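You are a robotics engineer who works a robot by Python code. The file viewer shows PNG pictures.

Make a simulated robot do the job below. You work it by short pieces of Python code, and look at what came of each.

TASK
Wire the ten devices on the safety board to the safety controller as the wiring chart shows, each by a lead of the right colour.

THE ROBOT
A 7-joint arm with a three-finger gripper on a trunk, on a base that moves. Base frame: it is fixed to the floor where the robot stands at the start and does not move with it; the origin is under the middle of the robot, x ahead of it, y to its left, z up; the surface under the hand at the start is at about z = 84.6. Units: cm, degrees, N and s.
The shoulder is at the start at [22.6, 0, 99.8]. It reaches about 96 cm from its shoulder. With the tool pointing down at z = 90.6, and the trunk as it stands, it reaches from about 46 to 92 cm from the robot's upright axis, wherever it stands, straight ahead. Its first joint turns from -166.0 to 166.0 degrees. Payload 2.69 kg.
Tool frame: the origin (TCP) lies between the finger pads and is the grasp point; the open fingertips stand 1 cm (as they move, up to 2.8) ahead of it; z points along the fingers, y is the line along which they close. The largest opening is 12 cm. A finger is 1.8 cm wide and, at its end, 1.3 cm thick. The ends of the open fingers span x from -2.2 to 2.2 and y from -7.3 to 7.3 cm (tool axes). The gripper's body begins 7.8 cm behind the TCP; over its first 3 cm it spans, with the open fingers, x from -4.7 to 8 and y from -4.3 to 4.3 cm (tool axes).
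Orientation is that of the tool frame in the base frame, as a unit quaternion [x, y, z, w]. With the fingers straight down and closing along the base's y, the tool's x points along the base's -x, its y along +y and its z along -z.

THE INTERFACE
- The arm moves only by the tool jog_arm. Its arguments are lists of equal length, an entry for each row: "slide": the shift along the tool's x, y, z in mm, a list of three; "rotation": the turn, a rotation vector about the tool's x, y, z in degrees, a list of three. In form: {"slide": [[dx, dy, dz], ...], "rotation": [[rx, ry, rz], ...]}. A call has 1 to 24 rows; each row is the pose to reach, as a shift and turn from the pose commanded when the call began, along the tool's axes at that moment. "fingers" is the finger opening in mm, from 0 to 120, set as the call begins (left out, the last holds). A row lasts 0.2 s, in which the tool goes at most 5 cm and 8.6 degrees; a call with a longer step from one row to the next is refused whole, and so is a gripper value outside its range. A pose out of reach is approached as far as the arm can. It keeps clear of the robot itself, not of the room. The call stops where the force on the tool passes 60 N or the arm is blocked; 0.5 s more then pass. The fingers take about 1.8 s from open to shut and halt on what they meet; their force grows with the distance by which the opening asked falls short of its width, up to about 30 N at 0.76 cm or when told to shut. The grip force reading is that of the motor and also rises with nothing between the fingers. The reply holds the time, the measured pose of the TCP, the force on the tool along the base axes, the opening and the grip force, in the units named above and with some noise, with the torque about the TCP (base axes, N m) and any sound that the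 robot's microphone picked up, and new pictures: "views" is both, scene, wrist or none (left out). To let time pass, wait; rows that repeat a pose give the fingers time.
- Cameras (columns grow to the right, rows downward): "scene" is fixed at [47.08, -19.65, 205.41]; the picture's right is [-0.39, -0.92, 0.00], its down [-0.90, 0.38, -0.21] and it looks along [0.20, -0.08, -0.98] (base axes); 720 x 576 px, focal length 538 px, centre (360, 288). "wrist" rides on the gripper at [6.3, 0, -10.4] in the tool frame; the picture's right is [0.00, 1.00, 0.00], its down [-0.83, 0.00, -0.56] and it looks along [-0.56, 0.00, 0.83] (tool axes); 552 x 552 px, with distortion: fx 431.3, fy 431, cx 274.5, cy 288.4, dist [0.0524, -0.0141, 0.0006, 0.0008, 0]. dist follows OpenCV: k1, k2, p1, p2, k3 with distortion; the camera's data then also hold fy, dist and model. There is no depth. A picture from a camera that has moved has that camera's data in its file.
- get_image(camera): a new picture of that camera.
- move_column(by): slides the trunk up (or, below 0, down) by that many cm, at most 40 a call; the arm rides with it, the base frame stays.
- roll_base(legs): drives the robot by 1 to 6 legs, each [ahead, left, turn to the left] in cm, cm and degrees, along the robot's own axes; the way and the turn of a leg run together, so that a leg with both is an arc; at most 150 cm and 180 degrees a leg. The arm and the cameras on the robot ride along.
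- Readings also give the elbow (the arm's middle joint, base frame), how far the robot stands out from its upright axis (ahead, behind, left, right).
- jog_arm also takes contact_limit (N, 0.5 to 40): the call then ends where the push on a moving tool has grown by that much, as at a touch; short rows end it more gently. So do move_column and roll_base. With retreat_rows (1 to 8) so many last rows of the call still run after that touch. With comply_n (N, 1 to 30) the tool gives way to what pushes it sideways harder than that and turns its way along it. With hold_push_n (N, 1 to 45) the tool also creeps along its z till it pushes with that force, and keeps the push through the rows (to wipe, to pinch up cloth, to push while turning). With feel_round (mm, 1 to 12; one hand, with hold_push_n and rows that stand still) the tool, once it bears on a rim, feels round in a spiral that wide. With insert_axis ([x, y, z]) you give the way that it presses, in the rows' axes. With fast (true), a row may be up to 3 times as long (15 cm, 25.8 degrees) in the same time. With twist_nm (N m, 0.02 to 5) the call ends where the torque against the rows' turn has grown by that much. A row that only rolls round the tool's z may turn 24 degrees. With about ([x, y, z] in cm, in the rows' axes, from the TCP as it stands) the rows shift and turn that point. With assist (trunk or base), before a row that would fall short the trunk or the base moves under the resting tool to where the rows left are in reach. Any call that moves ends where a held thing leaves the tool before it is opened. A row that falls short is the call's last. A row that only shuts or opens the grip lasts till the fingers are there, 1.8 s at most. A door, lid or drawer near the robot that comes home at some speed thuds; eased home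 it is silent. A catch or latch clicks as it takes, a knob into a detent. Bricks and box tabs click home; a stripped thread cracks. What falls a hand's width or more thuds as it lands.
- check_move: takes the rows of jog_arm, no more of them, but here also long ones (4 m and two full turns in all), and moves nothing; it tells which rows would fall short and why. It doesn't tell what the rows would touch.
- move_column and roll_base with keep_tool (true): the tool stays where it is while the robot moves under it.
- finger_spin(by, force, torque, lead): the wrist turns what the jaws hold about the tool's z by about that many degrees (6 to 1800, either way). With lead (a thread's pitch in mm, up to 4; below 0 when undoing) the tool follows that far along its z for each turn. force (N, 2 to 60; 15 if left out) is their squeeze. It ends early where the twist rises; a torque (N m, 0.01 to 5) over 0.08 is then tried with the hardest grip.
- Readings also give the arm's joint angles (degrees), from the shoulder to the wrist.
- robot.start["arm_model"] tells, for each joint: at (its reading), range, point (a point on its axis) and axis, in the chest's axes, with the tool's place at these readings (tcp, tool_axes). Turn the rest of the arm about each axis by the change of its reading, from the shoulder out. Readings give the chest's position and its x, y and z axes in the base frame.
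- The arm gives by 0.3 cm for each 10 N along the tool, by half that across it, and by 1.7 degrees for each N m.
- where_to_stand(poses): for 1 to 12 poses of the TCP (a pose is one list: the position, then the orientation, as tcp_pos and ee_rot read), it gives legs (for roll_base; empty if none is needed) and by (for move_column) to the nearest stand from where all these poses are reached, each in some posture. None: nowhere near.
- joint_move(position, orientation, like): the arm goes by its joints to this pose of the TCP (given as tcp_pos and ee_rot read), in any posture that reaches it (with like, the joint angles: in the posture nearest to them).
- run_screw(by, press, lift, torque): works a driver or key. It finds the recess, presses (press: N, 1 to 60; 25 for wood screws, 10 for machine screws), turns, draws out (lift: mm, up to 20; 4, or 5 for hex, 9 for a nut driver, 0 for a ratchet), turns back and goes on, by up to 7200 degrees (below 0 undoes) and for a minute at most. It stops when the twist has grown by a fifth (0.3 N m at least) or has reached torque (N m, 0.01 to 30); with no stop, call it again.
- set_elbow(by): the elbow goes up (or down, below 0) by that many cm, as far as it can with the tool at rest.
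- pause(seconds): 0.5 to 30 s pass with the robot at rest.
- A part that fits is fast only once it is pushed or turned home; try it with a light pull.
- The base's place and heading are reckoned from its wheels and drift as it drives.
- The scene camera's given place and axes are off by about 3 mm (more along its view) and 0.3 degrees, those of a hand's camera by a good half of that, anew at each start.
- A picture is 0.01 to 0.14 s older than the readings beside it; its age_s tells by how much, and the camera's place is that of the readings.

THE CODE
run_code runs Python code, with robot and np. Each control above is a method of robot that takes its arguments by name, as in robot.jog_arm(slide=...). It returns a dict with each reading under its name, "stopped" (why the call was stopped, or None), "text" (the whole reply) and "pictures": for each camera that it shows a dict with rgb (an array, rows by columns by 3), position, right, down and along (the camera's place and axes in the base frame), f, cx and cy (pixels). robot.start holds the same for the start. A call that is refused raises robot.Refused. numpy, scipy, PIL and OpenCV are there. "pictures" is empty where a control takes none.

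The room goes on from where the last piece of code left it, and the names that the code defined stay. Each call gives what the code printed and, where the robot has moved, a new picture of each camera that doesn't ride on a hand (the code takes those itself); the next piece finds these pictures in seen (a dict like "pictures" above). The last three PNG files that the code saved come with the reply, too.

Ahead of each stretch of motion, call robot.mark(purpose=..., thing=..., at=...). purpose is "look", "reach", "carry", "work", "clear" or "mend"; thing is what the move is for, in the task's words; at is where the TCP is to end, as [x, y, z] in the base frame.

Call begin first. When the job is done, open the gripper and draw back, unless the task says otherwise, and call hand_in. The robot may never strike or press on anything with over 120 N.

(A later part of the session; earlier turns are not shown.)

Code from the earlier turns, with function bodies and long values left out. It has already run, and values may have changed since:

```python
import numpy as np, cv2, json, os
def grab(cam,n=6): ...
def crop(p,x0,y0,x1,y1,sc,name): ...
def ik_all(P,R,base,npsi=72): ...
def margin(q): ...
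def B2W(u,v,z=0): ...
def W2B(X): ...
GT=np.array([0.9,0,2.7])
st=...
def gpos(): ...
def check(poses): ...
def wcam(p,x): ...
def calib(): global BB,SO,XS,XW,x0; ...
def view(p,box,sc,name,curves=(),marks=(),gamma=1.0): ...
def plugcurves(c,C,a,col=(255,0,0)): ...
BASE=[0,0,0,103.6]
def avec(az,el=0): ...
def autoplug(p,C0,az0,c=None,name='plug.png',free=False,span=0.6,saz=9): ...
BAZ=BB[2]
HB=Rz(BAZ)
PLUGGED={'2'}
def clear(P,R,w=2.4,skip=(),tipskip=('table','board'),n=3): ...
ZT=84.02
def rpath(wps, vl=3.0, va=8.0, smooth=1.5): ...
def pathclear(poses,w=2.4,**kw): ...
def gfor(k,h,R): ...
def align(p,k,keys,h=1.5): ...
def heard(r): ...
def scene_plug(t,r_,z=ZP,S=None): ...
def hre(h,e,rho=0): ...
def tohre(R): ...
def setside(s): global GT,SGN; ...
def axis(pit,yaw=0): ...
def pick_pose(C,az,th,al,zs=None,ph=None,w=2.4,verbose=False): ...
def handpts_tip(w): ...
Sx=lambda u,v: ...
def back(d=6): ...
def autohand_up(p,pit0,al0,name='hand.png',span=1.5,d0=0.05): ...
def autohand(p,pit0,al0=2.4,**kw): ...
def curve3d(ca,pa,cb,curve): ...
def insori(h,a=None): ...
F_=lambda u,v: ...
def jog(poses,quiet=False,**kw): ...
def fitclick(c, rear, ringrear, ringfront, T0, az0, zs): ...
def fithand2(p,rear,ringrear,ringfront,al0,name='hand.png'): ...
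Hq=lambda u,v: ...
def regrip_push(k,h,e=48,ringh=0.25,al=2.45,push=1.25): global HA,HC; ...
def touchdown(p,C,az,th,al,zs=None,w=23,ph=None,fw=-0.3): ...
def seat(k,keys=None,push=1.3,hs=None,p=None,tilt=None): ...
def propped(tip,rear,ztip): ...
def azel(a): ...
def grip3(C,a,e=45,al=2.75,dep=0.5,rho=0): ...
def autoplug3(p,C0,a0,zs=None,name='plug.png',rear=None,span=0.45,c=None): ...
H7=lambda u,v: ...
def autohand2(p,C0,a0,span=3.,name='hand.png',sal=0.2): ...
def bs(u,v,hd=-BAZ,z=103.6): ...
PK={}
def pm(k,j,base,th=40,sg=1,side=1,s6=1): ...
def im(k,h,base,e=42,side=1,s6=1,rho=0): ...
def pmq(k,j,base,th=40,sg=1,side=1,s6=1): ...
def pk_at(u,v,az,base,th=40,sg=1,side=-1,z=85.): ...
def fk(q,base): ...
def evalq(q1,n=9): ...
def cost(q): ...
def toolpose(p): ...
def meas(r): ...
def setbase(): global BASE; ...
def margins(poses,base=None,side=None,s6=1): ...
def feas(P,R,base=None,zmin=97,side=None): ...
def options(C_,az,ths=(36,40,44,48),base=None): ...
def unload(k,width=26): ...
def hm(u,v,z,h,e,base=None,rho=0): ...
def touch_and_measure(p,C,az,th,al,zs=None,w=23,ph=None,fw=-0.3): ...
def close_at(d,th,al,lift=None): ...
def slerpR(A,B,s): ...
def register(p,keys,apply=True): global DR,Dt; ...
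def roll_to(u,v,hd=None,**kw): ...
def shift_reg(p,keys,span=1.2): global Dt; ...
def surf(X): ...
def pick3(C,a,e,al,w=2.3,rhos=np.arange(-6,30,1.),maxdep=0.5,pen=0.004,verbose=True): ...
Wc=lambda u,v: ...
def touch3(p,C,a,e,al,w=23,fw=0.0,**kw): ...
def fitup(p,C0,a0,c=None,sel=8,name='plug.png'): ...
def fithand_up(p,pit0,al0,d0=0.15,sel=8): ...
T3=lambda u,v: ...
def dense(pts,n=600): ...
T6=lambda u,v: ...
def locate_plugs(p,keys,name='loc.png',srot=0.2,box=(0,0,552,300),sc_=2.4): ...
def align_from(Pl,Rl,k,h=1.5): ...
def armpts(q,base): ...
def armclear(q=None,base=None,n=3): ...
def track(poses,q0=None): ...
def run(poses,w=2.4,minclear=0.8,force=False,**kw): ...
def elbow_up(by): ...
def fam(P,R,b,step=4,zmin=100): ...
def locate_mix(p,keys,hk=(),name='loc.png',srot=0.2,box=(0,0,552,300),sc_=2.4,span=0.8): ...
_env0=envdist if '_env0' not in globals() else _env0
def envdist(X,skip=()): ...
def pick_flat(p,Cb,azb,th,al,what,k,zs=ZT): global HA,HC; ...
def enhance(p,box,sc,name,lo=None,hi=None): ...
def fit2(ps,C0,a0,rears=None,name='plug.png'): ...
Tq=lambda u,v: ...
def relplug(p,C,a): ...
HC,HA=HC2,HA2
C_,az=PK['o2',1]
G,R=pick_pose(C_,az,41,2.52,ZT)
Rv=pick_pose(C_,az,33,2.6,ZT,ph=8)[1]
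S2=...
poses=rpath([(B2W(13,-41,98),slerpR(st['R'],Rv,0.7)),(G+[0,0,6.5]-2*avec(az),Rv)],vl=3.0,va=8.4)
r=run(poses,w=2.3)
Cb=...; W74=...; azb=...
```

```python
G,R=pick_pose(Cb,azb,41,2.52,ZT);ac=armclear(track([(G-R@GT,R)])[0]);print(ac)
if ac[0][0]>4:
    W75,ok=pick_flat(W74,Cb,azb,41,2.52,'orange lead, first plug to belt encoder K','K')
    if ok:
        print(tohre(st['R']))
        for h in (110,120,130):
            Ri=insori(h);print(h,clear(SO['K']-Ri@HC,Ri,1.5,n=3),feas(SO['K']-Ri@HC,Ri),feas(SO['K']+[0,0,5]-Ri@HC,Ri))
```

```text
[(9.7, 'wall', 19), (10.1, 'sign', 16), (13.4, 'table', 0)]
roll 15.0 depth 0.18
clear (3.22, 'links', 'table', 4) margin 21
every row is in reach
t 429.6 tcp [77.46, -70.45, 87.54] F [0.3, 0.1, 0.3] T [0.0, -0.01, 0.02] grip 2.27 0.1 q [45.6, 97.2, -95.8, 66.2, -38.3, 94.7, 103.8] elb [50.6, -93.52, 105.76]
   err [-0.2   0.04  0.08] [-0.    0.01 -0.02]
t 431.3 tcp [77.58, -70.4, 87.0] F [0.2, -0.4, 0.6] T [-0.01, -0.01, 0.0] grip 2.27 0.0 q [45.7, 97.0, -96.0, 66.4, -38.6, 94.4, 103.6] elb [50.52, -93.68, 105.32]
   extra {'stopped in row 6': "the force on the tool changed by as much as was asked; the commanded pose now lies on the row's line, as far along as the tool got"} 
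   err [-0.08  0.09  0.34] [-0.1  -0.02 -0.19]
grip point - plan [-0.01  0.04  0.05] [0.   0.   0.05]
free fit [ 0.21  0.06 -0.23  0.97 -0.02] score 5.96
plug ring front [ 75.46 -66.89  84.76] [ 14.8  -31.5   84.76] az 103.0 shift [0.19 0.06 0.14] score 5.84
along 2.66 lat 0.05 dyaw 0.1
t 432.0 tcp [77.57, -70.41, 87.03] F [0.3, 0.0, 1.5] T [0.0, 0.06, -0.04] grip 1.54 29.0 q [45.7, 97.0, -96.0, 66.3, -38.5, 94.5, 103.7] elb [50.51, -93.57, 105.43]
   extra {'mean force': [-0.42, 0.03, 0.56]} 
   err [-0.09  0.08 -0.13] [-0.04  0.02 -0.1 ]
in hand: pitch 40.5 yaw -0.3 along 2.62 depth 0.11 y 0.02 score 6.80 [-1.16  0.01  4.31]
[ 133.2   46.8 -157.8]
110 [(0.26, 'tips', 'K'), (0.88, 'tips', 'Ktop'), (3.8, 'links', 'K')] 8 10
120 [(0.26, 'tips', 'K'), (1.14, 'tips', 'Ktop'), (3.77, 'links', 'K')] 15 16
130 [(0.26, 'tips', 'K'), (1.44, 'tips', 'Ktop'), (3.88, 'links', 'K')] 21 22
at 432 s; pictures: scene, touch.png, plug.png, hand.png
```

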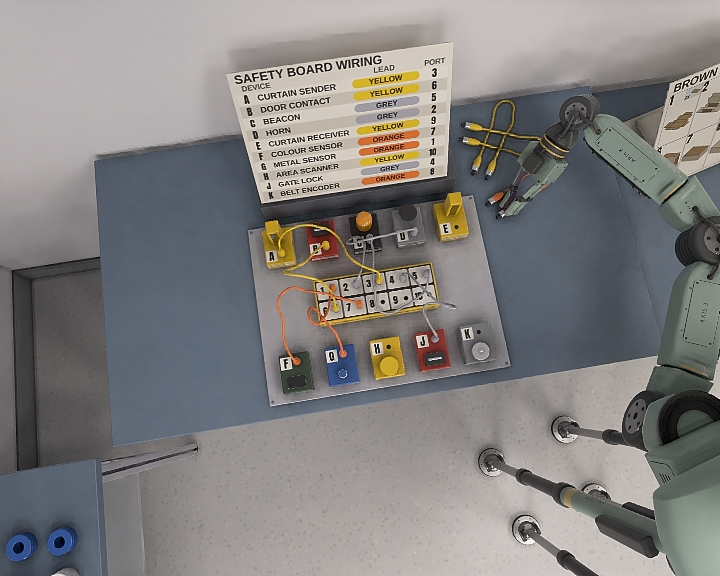

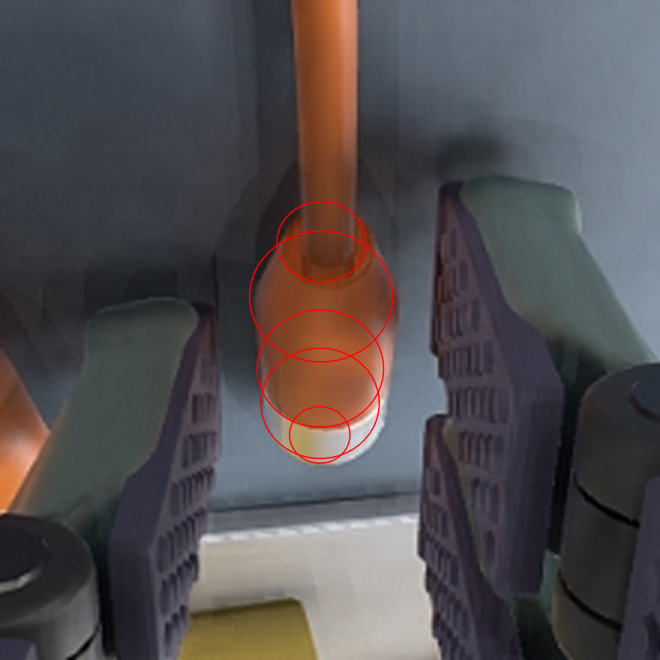

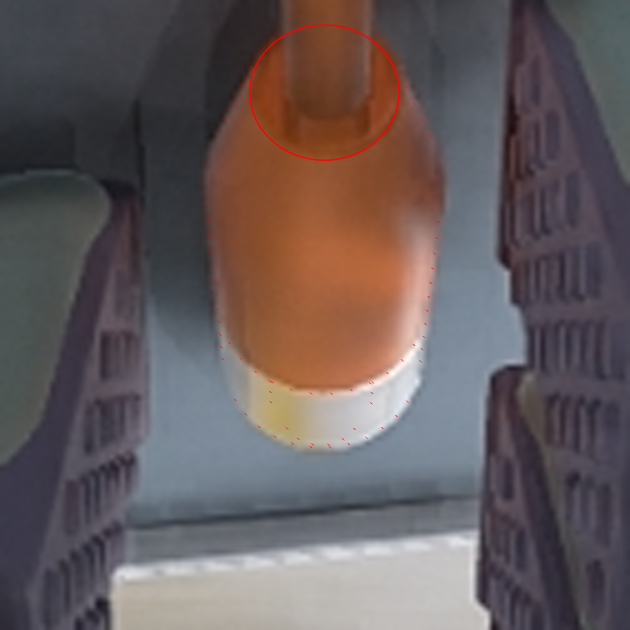

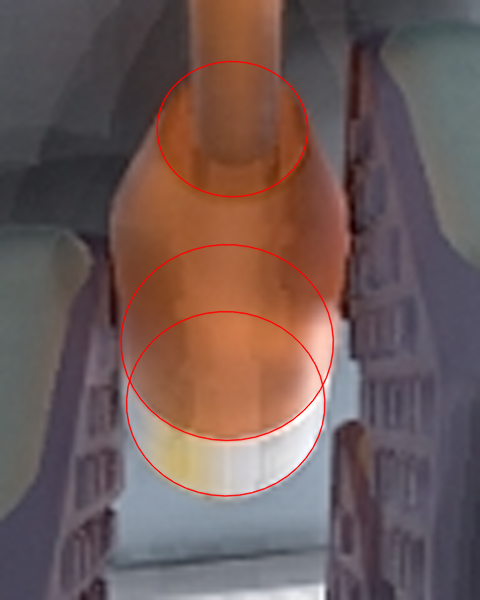

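```python
Ri=insori(122)
wps=[(gpos()+HB@[-0.5,-0.5,4],st['R']),(B2W(6,-40,94.5),hre(128,46,145)),(B2W(-4,-37,96.5),hre(124,43,75)),(B2W(-10.5,-25,97),hre(122,41,10)),(gfor('K',5.0,Ri),Ri)]
poses=rpath(wps,vl=3.0,va=8.4)
r=run(poses,w=1.5,minclear=0.5)
if r:
    W76=grab('wrist',1);crop(W76,0,0,552,552,2,'w.png');S2=grab('scene',2);fs=view(S2,(420,160,620,380),4.5,'s.png');HC2,HA2=autohand2(W76,HC,HA)
```

```text
27 rows; clear (4.17, 'links', 'table', 0) arm (-0.2, 'table', 6, 26) margins [22, 21, 21, 21, 22, 22, 22, 21, 22, 23, 25, 25, 26, 26, 27, 28, 29, 28, 26, 24, 23, 22, 20, 19, 18, 18, 17] q end [ 49.  66. -56. 128. -64.  88. -27.]
every row is in reach
NOT RUN
at 432 s; pictures: scene
```

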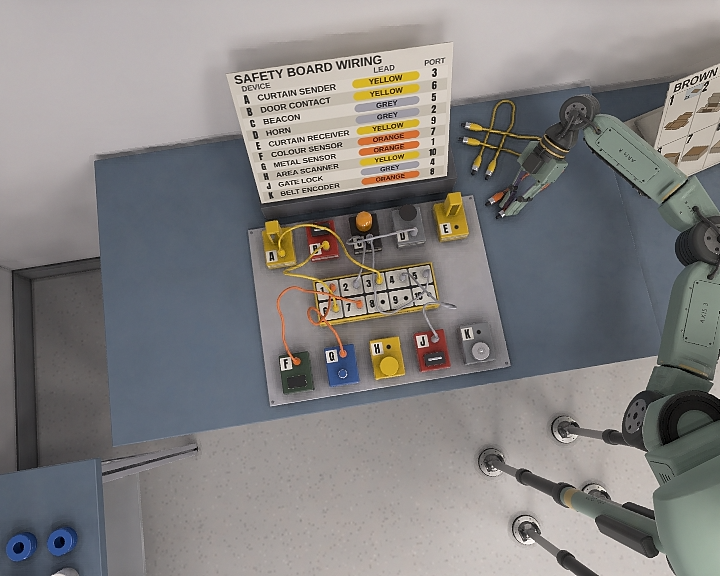

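```python
def raised(by,P=None,R=None,q0=None):
    P=st['P'] if P is None else P;R=st['R'] if R is None else R;q0=np.array(st['last']['joint angles'] if q0 is None else q0);b=BASE[:3]+[st['last']['chest position'][2]+.15]
    q,E=ik_all(P,R,b,360);ok=(q[:,2]<0)&(q[:,5]>0)&(q[:,1]>0)&(np.abs(q-q0).max(1)<90);q,E=q[ok],E[ok];z0=fk(q0,b)[2][2];return q[np.abs(E[:,2]-z0-by).argmin()]
b=BASE[:3]+[st['last']['chest position'][2]+.15]
for by in (0,6,10,14):
    q1=raised(by);qs=track(poses+[(SO['K']-Ri@HC,Ri)],q1);print(by,np.round(q1),int(margin(q1)),[round(fk(q,b)[2][2]) for q in qs[::3]],[armclear(q,n=1)[0][0] for q in qs[-2:]],min(int(margin(q)) for q in qs))
```

```text
0 [ 45.  97. -96.  65. -39.  95. 103.] 20 [106, 108, 106, 104, 100, 97, 93, 91, 89, 85] [-0.2, -2.6] 16
6 [  42.  109. -117.   65.  -19.   89.   92.] 15 [112, 115, 115, 114, 110, 106, 102, 99, 97, 93] [8.0, 6.1] 9
10 [  35.  117. -135.   65.   -3.   87.   82.] 7 [116, 120, 120, 117, 114, 110, 106, 102, 100, 97] [11.0, 9.4] 0
14 [  30.  121. -147.   65.    7.   87.   76.] 0 [118, 120, 120, 117, 114, 110, 106, 102, 100, 97] [11.0, 9.4] 0
at 432 s; pictures: none, as the robot has not moved
```

```python
def run2(poses,w=1.5,minclear=0.5,need=5,**kw):
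    # in two parts, with the elbow checked (and raised only if needed) between them
    pc=pathclear(poses,w);print(len(poses),'rows; clear',pc,'margins',margins(poses));r=check(poses)
    if 'every row' not in r['text'] or pc[0]<minclear: print('NOT RUN');return None
    n=int(np.ceil(len(poses)/24));done=0
    for ch in np.array_split(np.arange(len(poses)),n):
        pp=[poses[i] for i in ch];ac=min(armclear(q,n=1)[0] for q in track(pp));print('arm',ac)
        if ac[0]<need:
            if ac[1] in ('sign','chart','wall'): print('NOT RUN (arm)');return None
            elbow_up(float(need-ac[0]+4));ac=min(armclear(q,n=1)[0] for q in track(pp));print('arm',ac)
            if ac[0]<3: print('NOT RUN (arm)');return None
        r=jog(pp,**kw)
        if r['stopped'] or st['bad']: return None
    print('arm clear now',armclear(n=1));return r
elbow_up(7)
r=run2(poses)
if r:
    W76=grab('wrist',1);crop(W76,0,0,552,552,2,'w.png');S2=grab('scene',2);fs=view(S2,(420,160,620,380),4.5,'s.png');HC2,HA2=autohand2(W76,HC,HA)
```

```text
t 433.2 tcp [77.58, -70.38, 87.03] F [-0.5, 0.1, 1.6] T [0.02, 0.04, 0.01] grip 1.54 29.9 q [41.7, 109.8, -117.9, 66.4, -17.9, 87.9, 91.7] elb [50.87, -91.08, 112.27]
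[(9.7, 'wall', 19), (11.1, 'sign', 18), (13.8, 'table', 19)]
27 rows; clear (4.17, 'links', 'table', 0) margins [22, 21, 21, 21, 22, 22, 22, 21, 22, 23, 25, 25, 26, 26, 27, 28, 29, 28, 26, 24, 23, 22, 20, 19, 18, 18, 17]
every row is in reach
arm (9.1, 'sign', 19)
t 436.5 tcp [59.01, -71.65, 97.75] F [-0.4, 0.2, -0.8] T [0.0, 0.03, -0.05] grip 1.54 29.8 q [77.2, 96.0, -75.2, 110.0, -34.9, 88.4, 24.7] elb [34.46, -104.83, 106.07]
   err [-0.19 -0.02 -0.08] [ 0.28  0.21 -0.24]
arm (5.6, 'table', 6)
t 439.7 tcp [53.14, -51.74, 96.71] F [0.3, 0.0, -0.4] T [0.01, 0.02, -0.01] grip 1.54 30.1 q [54.6, 75.1, -63.3, 129.1, -58.1, 77.4, -31.5] elb [45.92, -97.41, 93.76]
   err [-0.11  0.2  -0.14] [ 0.27 -0.15 -0.14]
arm clear now [(5.7, 'table', 6)]
in hand: pitch 40.4 yaw -1.4 along 2.62 depth 0.12 y 0.02 score 6.43 [-1.17 -0.04  4.31]
at 440 s; pictures: scene, w.png, s.png, hand.png
```

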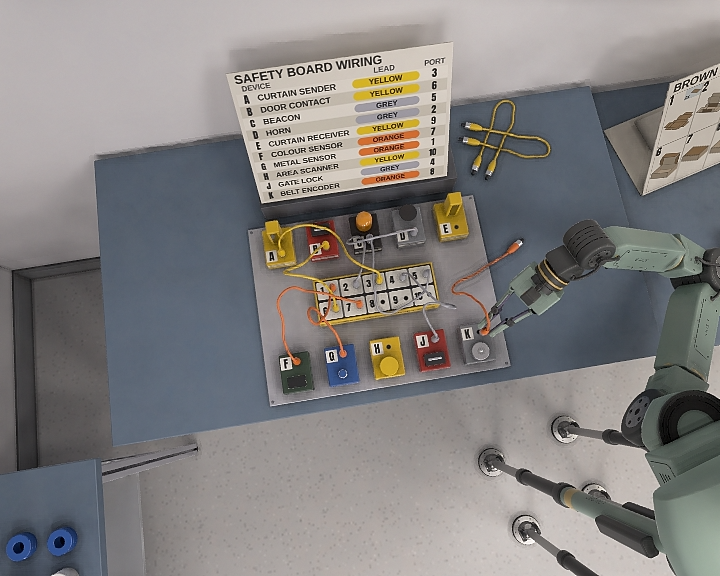

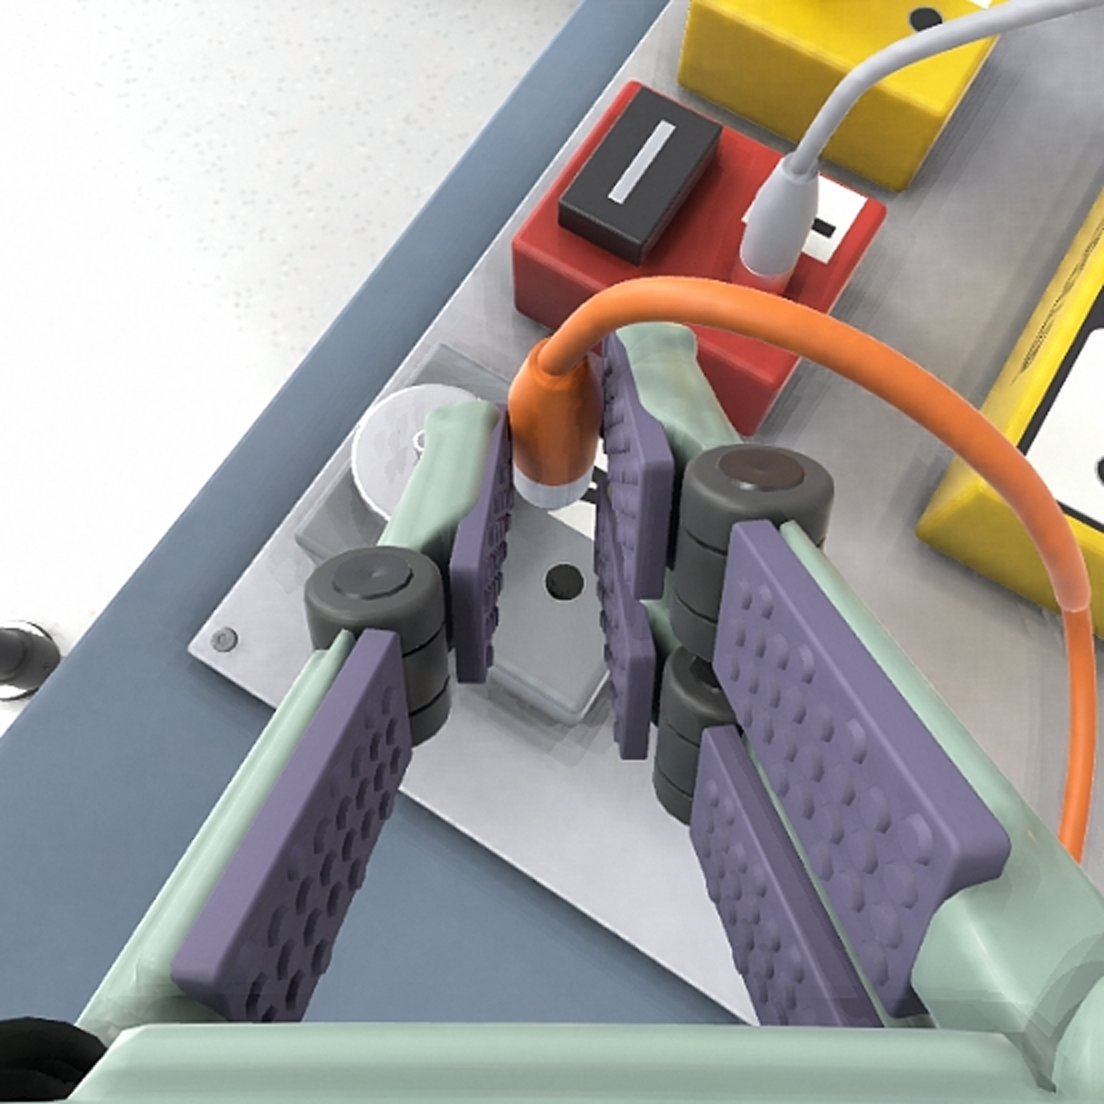

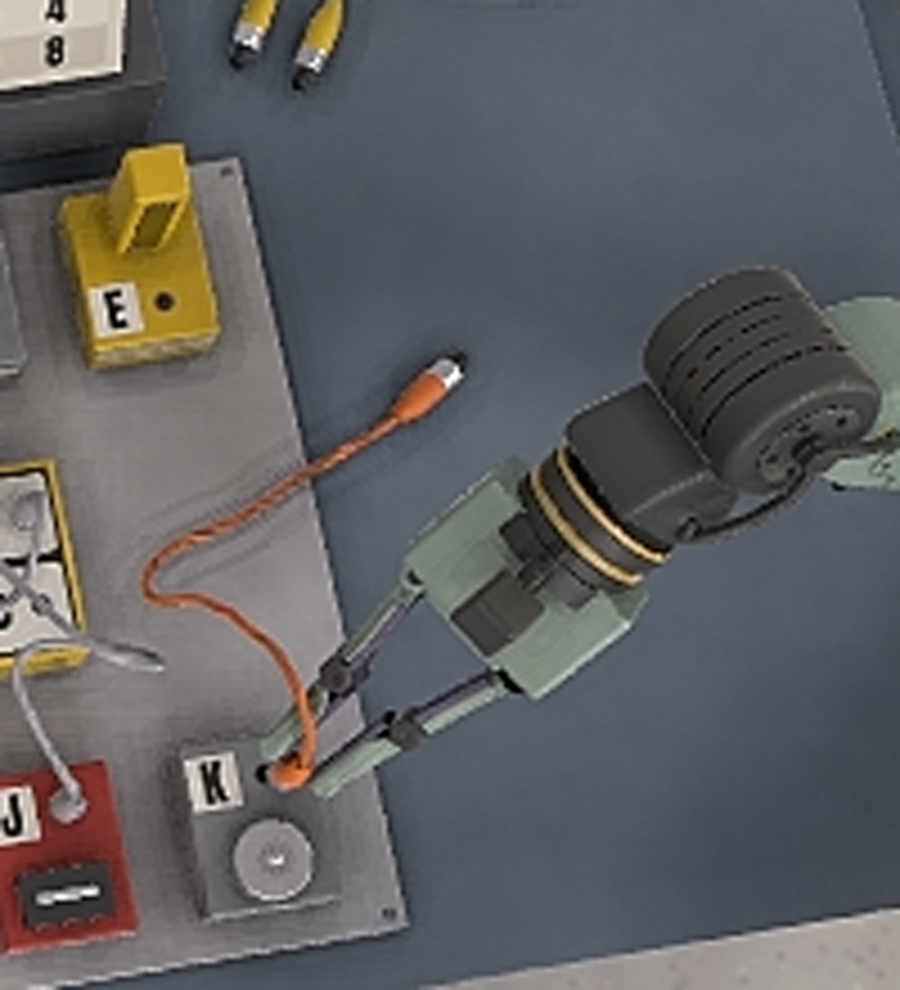

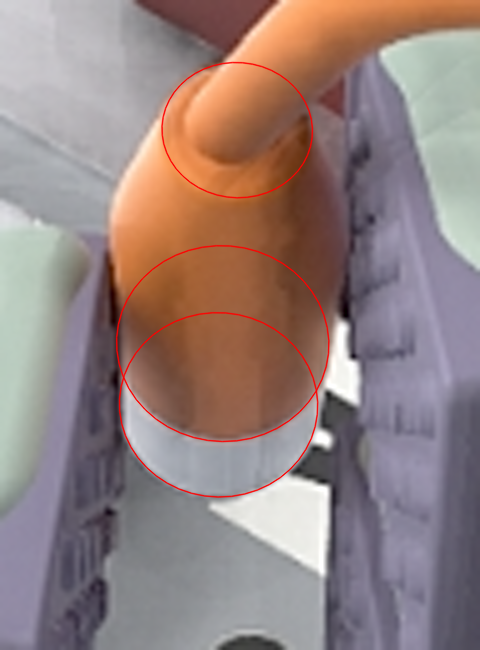

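```python
def envdist(X,skip=()):
    D=_env0(X,skip);B=W2B(X);D['wall']=44-B[:,0]
    def bx(lo,hi):
        q=np.maximum(np.array(lo)-B,B-np.array(hi));return np.linalg.norm(np.maximum(q,0),axis=1)+np.minimum(q.max(1),0)
    D['stand']=bx((22,-22.3,0),(42,24,92.5));D['table2']=bx((-24,-160,0),(44,-58,84.3));return D
print(armclear(),W2B(np.array(st['last']['elbow'])))
elbow_up(10);HC,HA=HC2,HA2
W76=grab('wrist',1);shift_reg(W76,['K','H'])
r=align(W76,'K',['K','H']);print(armclear())
p=seat('K');print(heard(st['last']),armclear())
view(p,(100,60,552,400),2.2,'w.png');S2=grab('scene',6);fs=view(S2,(430,215,560,345),8,'s.png')
```

```text
[(2.6, 'table2', 7), (5.7, 'table', 6), (16.9, 'sign', 7)] [ -6.65 -68.15  93.76]
t 441.3 tcp [53.17, -51.77, 96.7] F [-0.1, 0.6, -0.4] T [-0.02, 0.01, -0.02] grip 1.54 29.6 q [61.3, 91.9, -73.2, 129.1, -45.7, 63.1, -43.4] elb [43.29, -100.7, 103.9]
[(12.6, 'table2', 6), (13.3, 'table', 1), (22.6, 'Etop', 19)]
K off [ 0.34 -0.52] score 84 [282.21 290.35]
H off [ 0.19 -0.56] score 79 [463.15   7.64]

shift [-0.27  0.54  0.  ]
holes {'K': ([0.08, 0.02], 84)}
locate shift [-0.08 -0.02  0.   -0.    0.    0.  ] res 0.00
now: ring - hole [-0.58  0.59  5.04] axis [-0.02 -0.01 -1.  ]
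t 443.1 tcp [53.66, -52.54, 93.19] F [0.4, -0.6, -0.6] T [0.0, 0.0, -0.01] grip 1.54 29.7 q [63.0, 90.5, -77.5, 130.0, -48.3, 61.5, -47.0] elb [42.62, -101.02, 102.2]
   err [ 0.16 -0.06 -0.15] [-0.09 -0.05  0.02]
[(11.1, 'table2', 6), (12.4, 'table', 1), (20.1, 'board', 19)]
holes {}
ring - hole [0.  0.  1.5]
t 445.5 tcp [53.66, -52.41, 92.4] F [-0.3, 0.5, 2.0] T [0.05, 0.03, -0.01] grip 1.54 29.9 q [63.2, 89.9, -78.7, 130.3, -49.3, 61.0, -47.5] elb [42.71, -101.26, 101.82]
   err [ 0.16  0.07 -0.04] [ 0.    0.08 -0.01]
finger gap 0.27, tilt 2 -> 0.35
t 448.1 tcp [53.63, -52.43, 91.62] F [-0.3, 1.3, 26.1] T [0.64, 0.24, -0.03] grip 1.54 30.0 q [63.3, 89.9, -80.0, 130.8, -50.8, 60.2, -47.6] elb [42.71, -101.26, 101.82]
   extra {'heard': 'snap'} 
   err [0.14 0.02 0.98] [ 1.52 -0.07 -0.13]
snap [(10.6, 'table2', 6), (12.2, 'table', 2), (18.6, 'board', 19)]
at 448 s; pictures: scene, w.png, s.png
```

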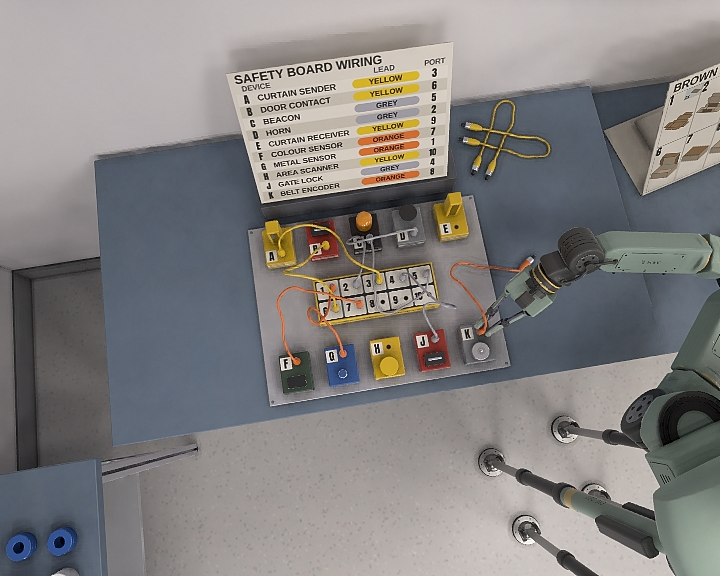

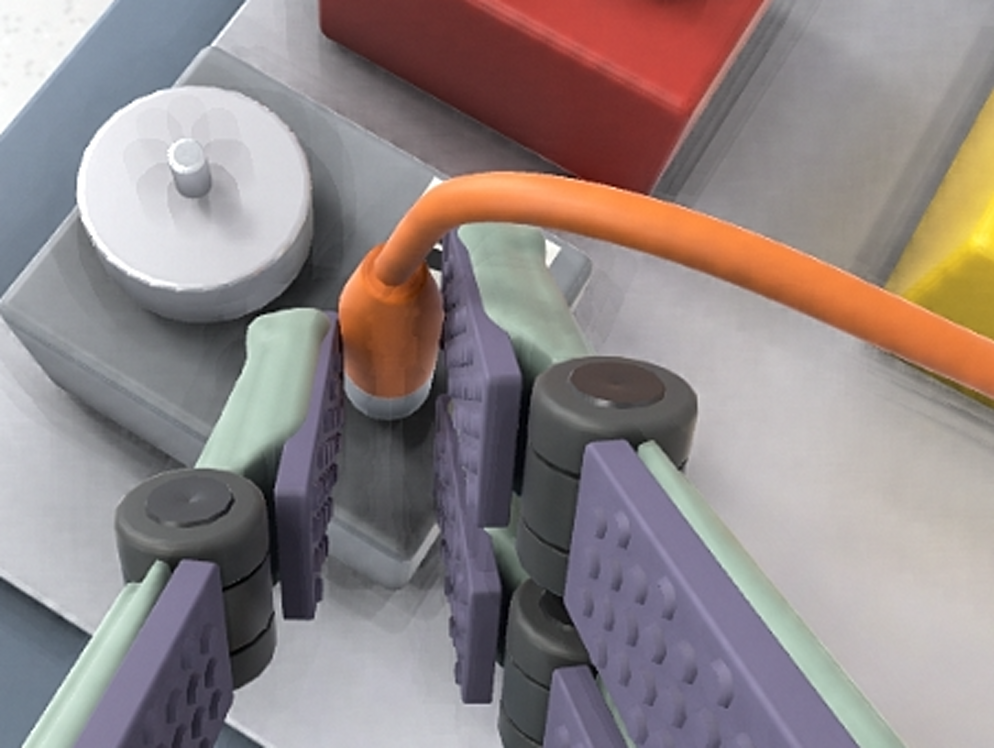

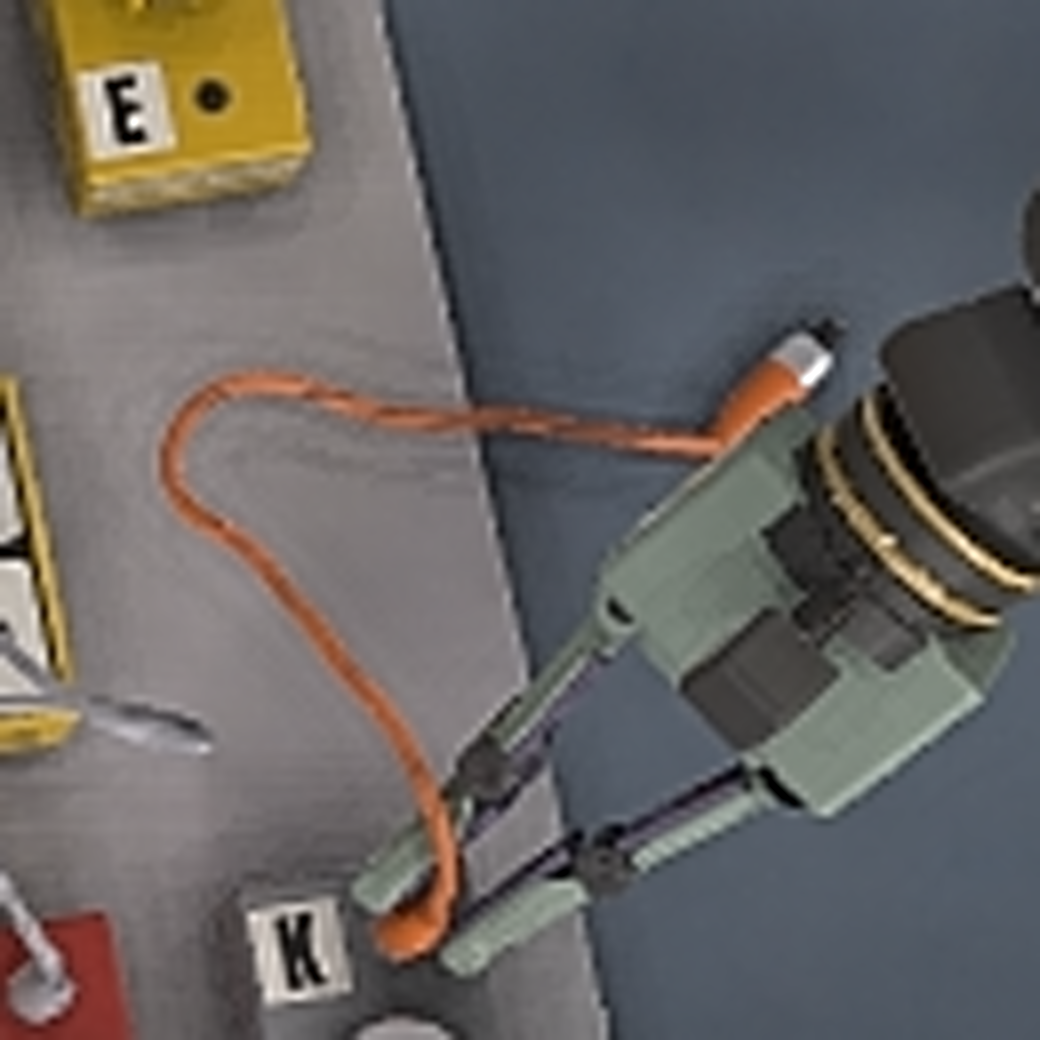

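```python
PLUGGED.add('K')
C_,az=scene_plug(fs(842,322),fs(714,446));print(W2B(C_),az-BAZ)
options(C_,az,ths=(36,40))
for uv in ((-58,-53),(-65,-52),(-72,-50),(-72,-40),(-72,-30),(-80,-40)):
    b=bs(*uv,14,102.5);B_=W2B(C_);print(uv,[pk_at(B_[0]-1.6,B_[1]+2,az-BAZ,b,th,sg) for th in (37,41) for sg in (1,-1)],[im('8',h,b,side=-1) for h in (45,60,75)])
```

```text
[  2.81 -36.45  84.76] -56.0936736101569
1 36 roll 13.0 depth 0.24 [(2.63, 'cam', 'plugK'), (2.73, 'cam', 'K')] m 10 [ 40. 111. -94. 135. -99. 105. -13.]
1 40 roll 14.0 depth 0.19 [(1.65, 'cam', 'K'), (2.33, 'cam', 'plugK')] m 9 [ 36. 114. -97. 135. -98. 105.  -9.]
-1 36 roll 13.0 depth 0.24 [(3.18, 'links', 'table'), (4.09, 'links', 'board')] m 8 [  30.  116. -102.  117.  -79.  105.  146.]
-1 40 roll 14.0 depth 0.19 [(2.97, 'links', 'table'), (3.89, 'links', 'board')] m 5 [  27.  118. -107.  116.  -79.  105.  147.]
(-58, -53) [8, 7, 8, 5] [20, 20, 23]
(-65, -52) [13, 8, 10, 6] [26, 27, 32]
(-72, -50) [15, 9, 14, 8] [33, 36, 42]
(-72, -40) [18, 10, 15, 10] [21, 26, 33]
(-72, -30) [20, 13, 19, 11] [14, 20, 29]
(-80, -40) [21, 13, 20, 12] [35, 41, 44]
at 448 s; pictures: none, as the robot has not moved
```

```python
PLUGGED.discard('K');unload('K',width=23)
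setside(1);G,R=pick_pose(C_,az,38,2.55,ZT);Rv=pick_pose(C_,az,28,2.6,ZT,ph=8)[1]
poses=rpath([back(6),(B2W(-5,-30,98),slerpR(st['R'],Rv,0.5)),(G+[0,0,6]-1.5*avec(az),Rv)],vl=3.0,va=8.4)
robot.mark(purpose='reach',thing='orange lead, second plug (for port 8)',at=[float(v) for v in np.round(G-R@GT,1)])
r=run(poses,w=2.3,minclear=0.3)
if r:
    W77=grab('wrist',1);view(W77,(0,0,552,552),1.5,'w.png',plugcurves(wcam(W77,XW),C_,avec(az)));Cb,azb=autoplug(W77,C_,az,free=True,span=0.8)
```

```text
t 448.8 tcp [53.6, -52.41, 91.59] F [0.5, 1.4, -2.4] T [0.07, -0.06, -0.01] grip 1.54 30.2 q [62.8, 91.0, -79.4, 130.9, -50.9, 60.6, -46.5] elb [42.65, -100.88, 102.55]
   err [ 0.11  0.04 -0.14] [-0.05 -0.12  0.01]
13 rows; clear (0.57, 'tips', 'plugK', 0) arm (11.7, 'table2', 6, 0) margins [16, 17, 19, 20, 21, 21, 20, 18, 16, 14, 12, 9, 10] q end [ 47. 123. -82. 129. -80.  97. -26.]
every row is in reach
t 452.3 tcp [61.72, -65.45, 93.16] F [0.0, 0.6, -0.2] T [0.0, -0.03, 0.03] grip 2.27 0.1 q [46.1, 115.5, -79.8, 128.7, -83.3, 103.1, -26.1] elb [47.94, -91.39, 117.43]
   err [ 0.05 -0.05 -0.16] [ 0.22 -0.03  0.13]
arm clear now [(15.6, 'plugK', 19)]
free fit [-0.17  0.17  1.81  0.84 -0.03] score 7.85
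plug ring front [ 62.77 -68.6   84.76] [  2.88 -36.17  84.76] az -68.0 shift [-0.19  0.17  1.83] score 7.83
at 452 s; pictures: scene, w.png, plug.png
```

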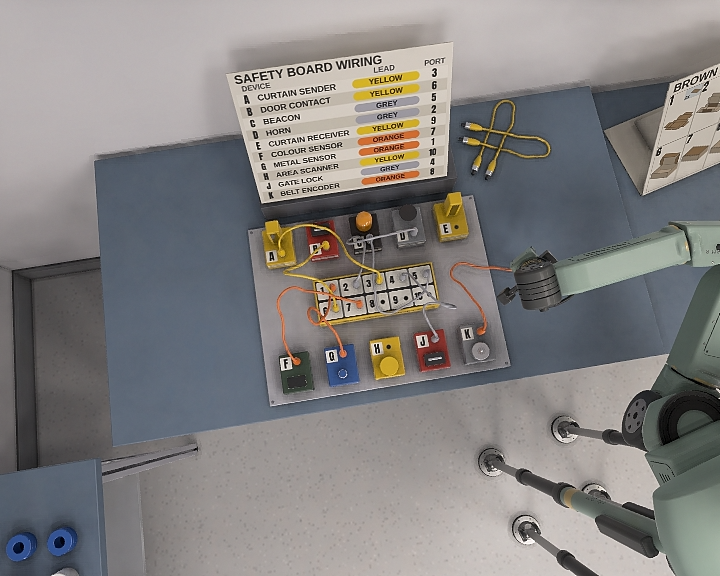

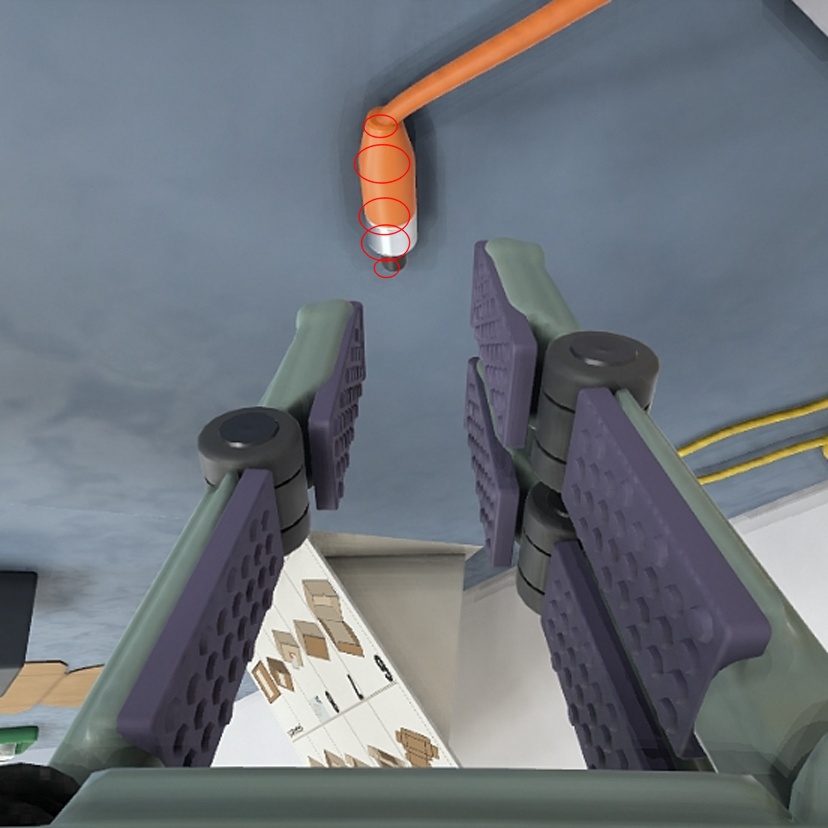

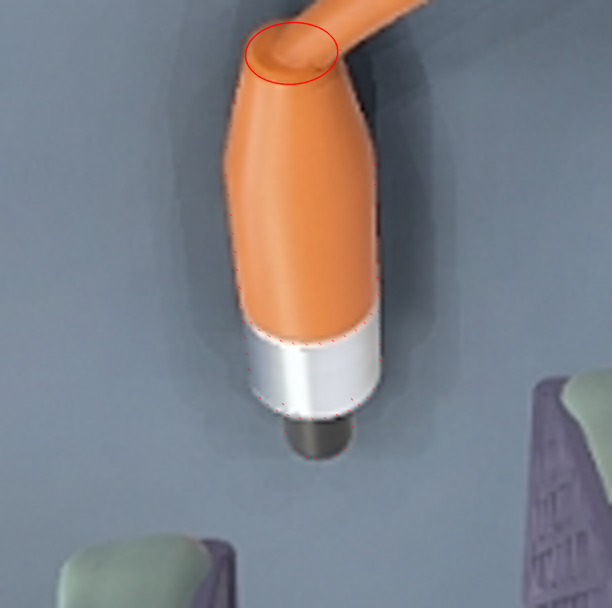

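```python
import inspect
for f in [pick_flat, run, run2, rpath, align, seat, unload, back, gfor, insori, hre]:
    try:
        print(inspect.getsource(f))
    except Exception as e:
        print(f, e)
```

```text
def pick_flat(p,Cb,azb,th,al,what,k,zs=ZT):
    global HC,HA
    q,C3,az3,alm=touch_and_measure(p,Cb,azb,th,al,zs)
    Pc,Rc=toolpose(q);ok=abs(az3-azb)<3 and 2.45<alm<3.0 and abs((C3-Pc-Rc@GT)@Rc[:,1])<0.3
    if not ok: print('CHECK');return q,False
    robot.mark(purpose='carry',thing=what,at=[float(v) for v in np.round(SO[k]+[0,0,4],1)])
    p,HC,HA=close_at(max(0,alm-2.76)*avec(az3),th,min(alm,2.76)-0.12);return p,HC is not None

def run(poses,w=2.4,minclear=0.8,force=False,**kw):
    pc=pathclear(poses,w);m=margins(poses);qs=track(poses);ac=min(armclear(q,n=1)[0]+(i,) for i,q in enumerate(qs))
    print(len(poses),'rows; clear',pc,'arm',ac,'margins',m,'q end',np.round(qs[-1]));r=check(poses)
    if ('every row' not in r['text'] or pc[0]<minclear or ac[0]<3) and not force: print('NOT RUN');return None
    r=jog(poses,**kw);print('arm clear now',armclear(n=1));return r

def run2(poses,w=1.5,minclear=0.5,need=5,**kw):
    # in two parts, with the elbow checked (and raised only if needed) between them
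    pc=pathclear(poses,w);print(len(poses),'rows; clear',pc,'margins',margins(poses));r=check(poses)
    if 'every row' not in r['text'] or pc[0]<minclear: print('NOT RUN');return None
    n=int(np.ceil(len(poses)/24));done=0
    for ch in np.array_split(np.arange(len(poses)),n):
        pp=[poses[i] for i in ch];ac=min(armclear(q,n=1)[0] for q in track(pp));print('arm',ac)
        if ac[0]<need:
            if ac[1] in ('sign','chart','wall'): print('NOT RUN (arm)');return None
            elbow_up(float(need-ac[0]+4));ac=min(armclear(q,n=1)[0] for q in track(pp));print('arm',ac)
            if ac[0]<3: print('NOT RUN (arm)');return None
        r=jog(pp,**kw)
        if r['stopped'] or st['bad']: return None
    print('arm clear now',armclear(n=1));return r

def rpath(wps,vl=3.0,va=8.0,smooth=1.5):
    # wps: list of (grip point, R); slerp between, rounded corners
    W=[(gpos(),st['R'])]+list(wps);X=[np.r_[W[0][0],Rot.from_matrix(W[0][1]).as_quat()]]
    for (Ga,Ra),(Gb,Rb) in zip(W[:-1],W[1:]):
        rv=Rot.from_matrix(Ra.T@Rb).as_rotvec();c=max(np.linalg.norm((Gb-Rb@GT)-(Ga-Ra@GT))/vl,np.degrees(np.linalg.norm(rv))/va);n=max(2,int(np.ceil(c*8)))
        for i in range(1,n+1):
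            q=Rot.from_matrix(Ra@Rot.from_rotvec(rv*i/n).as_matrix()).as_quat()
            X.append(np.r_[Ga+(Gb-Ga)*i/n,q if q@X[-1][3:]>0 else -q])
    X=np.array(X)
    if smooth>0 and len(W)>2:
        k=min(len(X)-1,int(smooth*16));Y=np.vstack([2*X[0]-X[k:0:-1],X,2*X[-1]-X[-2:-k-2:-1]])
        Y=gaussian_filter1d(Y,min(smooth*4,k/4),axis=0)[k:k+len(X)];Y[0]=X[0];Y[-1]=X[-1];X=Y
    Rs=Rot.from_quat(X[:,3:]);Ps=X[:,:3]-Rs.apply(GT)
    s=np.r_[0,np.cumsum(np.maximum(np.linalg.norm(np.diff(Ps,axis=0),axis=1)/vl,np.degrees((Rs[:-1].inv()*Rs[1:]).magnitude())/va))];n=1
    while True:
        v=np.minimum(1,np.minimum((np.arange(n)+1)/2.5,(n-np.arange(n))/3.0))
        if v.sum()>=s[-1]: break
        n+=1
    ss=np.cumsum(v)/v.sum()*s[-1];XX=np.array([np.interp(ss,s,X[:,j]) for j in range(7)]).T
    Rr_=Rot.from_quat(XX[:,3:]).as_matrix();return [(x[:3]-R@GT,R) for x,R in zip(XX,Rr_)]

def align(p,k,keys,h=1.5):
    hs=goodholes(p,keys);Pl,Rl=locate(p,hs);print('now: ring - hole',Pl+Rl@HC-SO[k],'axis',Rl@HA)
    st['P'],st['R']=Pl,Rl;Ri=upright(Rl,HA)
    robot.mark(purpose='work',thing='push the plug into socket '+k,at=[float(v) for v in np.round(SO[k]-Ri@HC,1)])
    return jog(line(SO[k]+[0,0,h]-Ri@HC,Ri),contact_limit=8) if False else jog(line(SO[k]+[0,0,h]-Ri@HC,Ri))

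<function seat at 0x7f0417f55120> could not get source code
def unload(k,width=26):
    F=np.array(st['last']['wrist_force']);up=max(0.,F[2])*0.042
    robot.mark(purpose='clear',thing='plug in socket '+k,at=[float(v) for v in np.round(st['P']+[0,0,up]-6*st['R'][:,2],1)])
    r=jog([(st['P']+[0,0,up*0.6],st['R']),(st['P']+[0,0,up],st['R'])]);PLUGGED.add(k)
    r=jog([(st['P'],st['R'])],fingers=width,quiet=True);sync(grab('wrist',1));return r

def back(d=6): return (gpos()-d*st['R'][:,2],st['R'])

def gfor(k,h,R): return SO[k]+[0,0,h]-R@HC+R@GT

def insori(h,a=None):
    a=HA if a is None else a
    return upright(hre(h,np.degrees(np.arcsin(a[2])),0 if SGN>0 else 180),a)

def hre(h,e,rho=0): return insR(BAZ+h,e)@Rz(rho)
at 452 s; pictures: none, as the robot has not moved
```

```python
W78,ok=pick_flat(W77,Cb,azb,38,2.55,'orange lead, second plug to port 8','8')
print(ok,HC,HA)
view(W78,'/tmp/w78.png') if False else None
from PIL import Image
Image.fromarray(W78['rgb']).save('/tmp/w78.png')
```

```text
roll 14.0 depth 0.22
clear (2.49, 'cam', 'plugK', 3) margin 8
every row is in reach
t 453.8 tcp [61.83, -66.17, 87.47] F [0.5, 0.2, -1.0] T [0.01, -0.02, 0.02] grip 2.27 0.1 q [40.0, 116.2, -93.2, 135.5, -96.4, 102.1, -13.6] elb [49.9, -88.82, 117.15]
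   err [ 0.    0.08 -0.02] [0.16 0.42 0.09]
t 455.4 tcp [61.82, -66.23, 87.2] F [-0.1, -0.4, 0.9] T [-0.01, 0.03, 0.01] grip 2.27 0.0 q [39.9, 116.0, -93.6, 135.6, -96.7, 102.0, -13.4] elb [50.31, -88.87, 116.76]
   extra {'stopped in row 6': "the force on the tool changed by as much as was asked; the commanded pose now lies on the row's line, as far along as the tool got"} 
   err [-0.01  0.02  0.51] [0.16 0.42 0.09]
grip point - plan [-0.11  0.04  0.12] [0.   0.   0.12]
free fit [ 0.26 -0.   -0.74  1.08 -0.01] score 6.20
plug ring front [ 62.84 -68.85  84.76] [  3.01 -36.39  84.76] az -68.6 shift [ 0.26 -0.01 -0.56] score 6.06
along 2.88 lat 0.03 dyaw -0.6
t 456.5 tcp [61.91, -66.27, 87.17] F [0.4, 1.8, 0.6] T [0.01, -0.03, 0.02] grip 1.49 30.2 q [40.2, 116.0, -93.6, 135.6, -96.9, 101.8, -13.7] elb [50.21, -88.76, 116.95]
   extra {'mean force': [0.72, 0.94, 1.62]} 
   err [ 0.04  0.1  -0.09] [ 0.21  0.23 -0.01]
in hand: pitch 36.3 yaw 1.9 along 2.63 depth 0.06 y 0.02 score 6.98 [-1.25  0.11  4.21]
True [-1.25  0.11  4.21] [-0.81  0.03  0.59]
Traceback (most recent call last):
  File "code170", line 5, in <module>
    Image.fromarray(W78['rgb']).save('/tmp/w78.png')
    ~~~~~~~~~~~~~~~^^^^^^^^^^^^
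TypeError: Cannot handle this data type: (1, 1, 3), <f4
at 457 s; pictures: scene, touch.png, plug.png, hand.png
```

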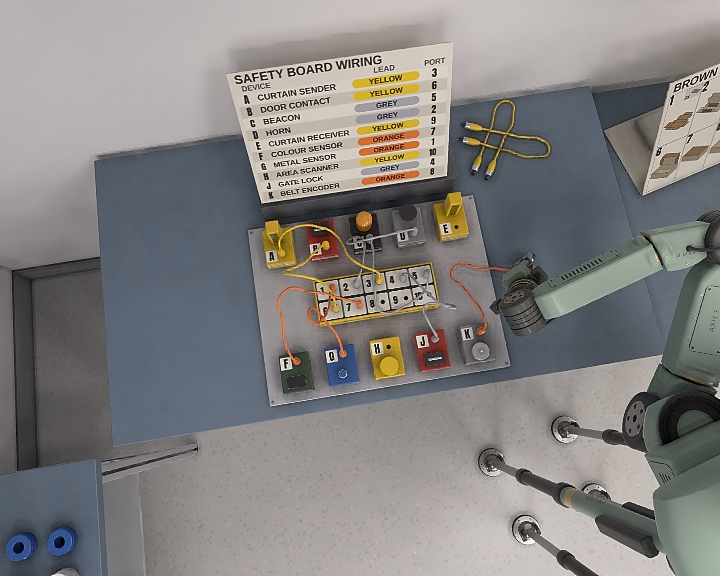

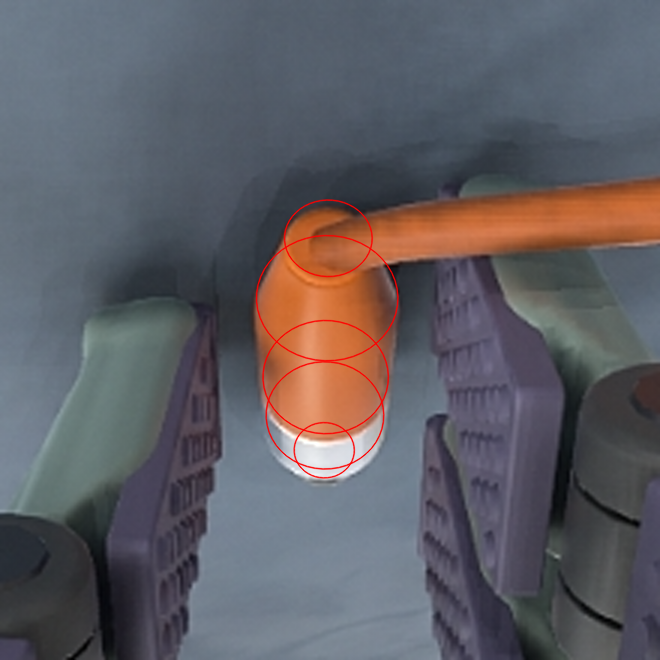

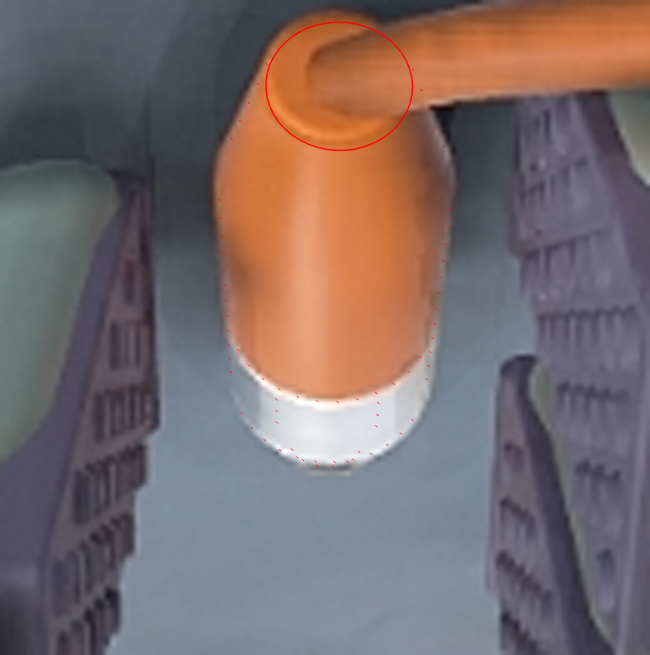

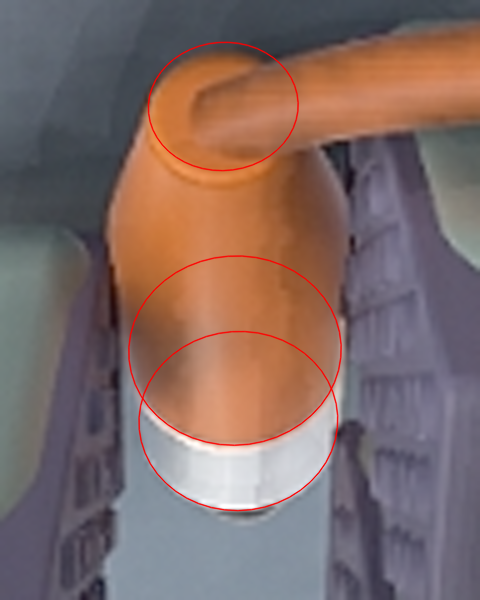

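```python
S=seen['scene']
im_=Image.fromarray(np.clip(S['rgb'],0,255).astype(np.uint8)).crop((330,230,550,380)).resize((1320,900),Image.LANCZOS);im_.save('/tmp/s.png')
print(W2B(gpos()), tohre(st['R']) if True else None)
```

```text
(k, keys=None, push=1.3, hs=None, p=None, tilt=None)
[  1.51 -34.17  84.66] [ -37.1   49.9 -158. ]
at 457 s; pictures: s.png
```

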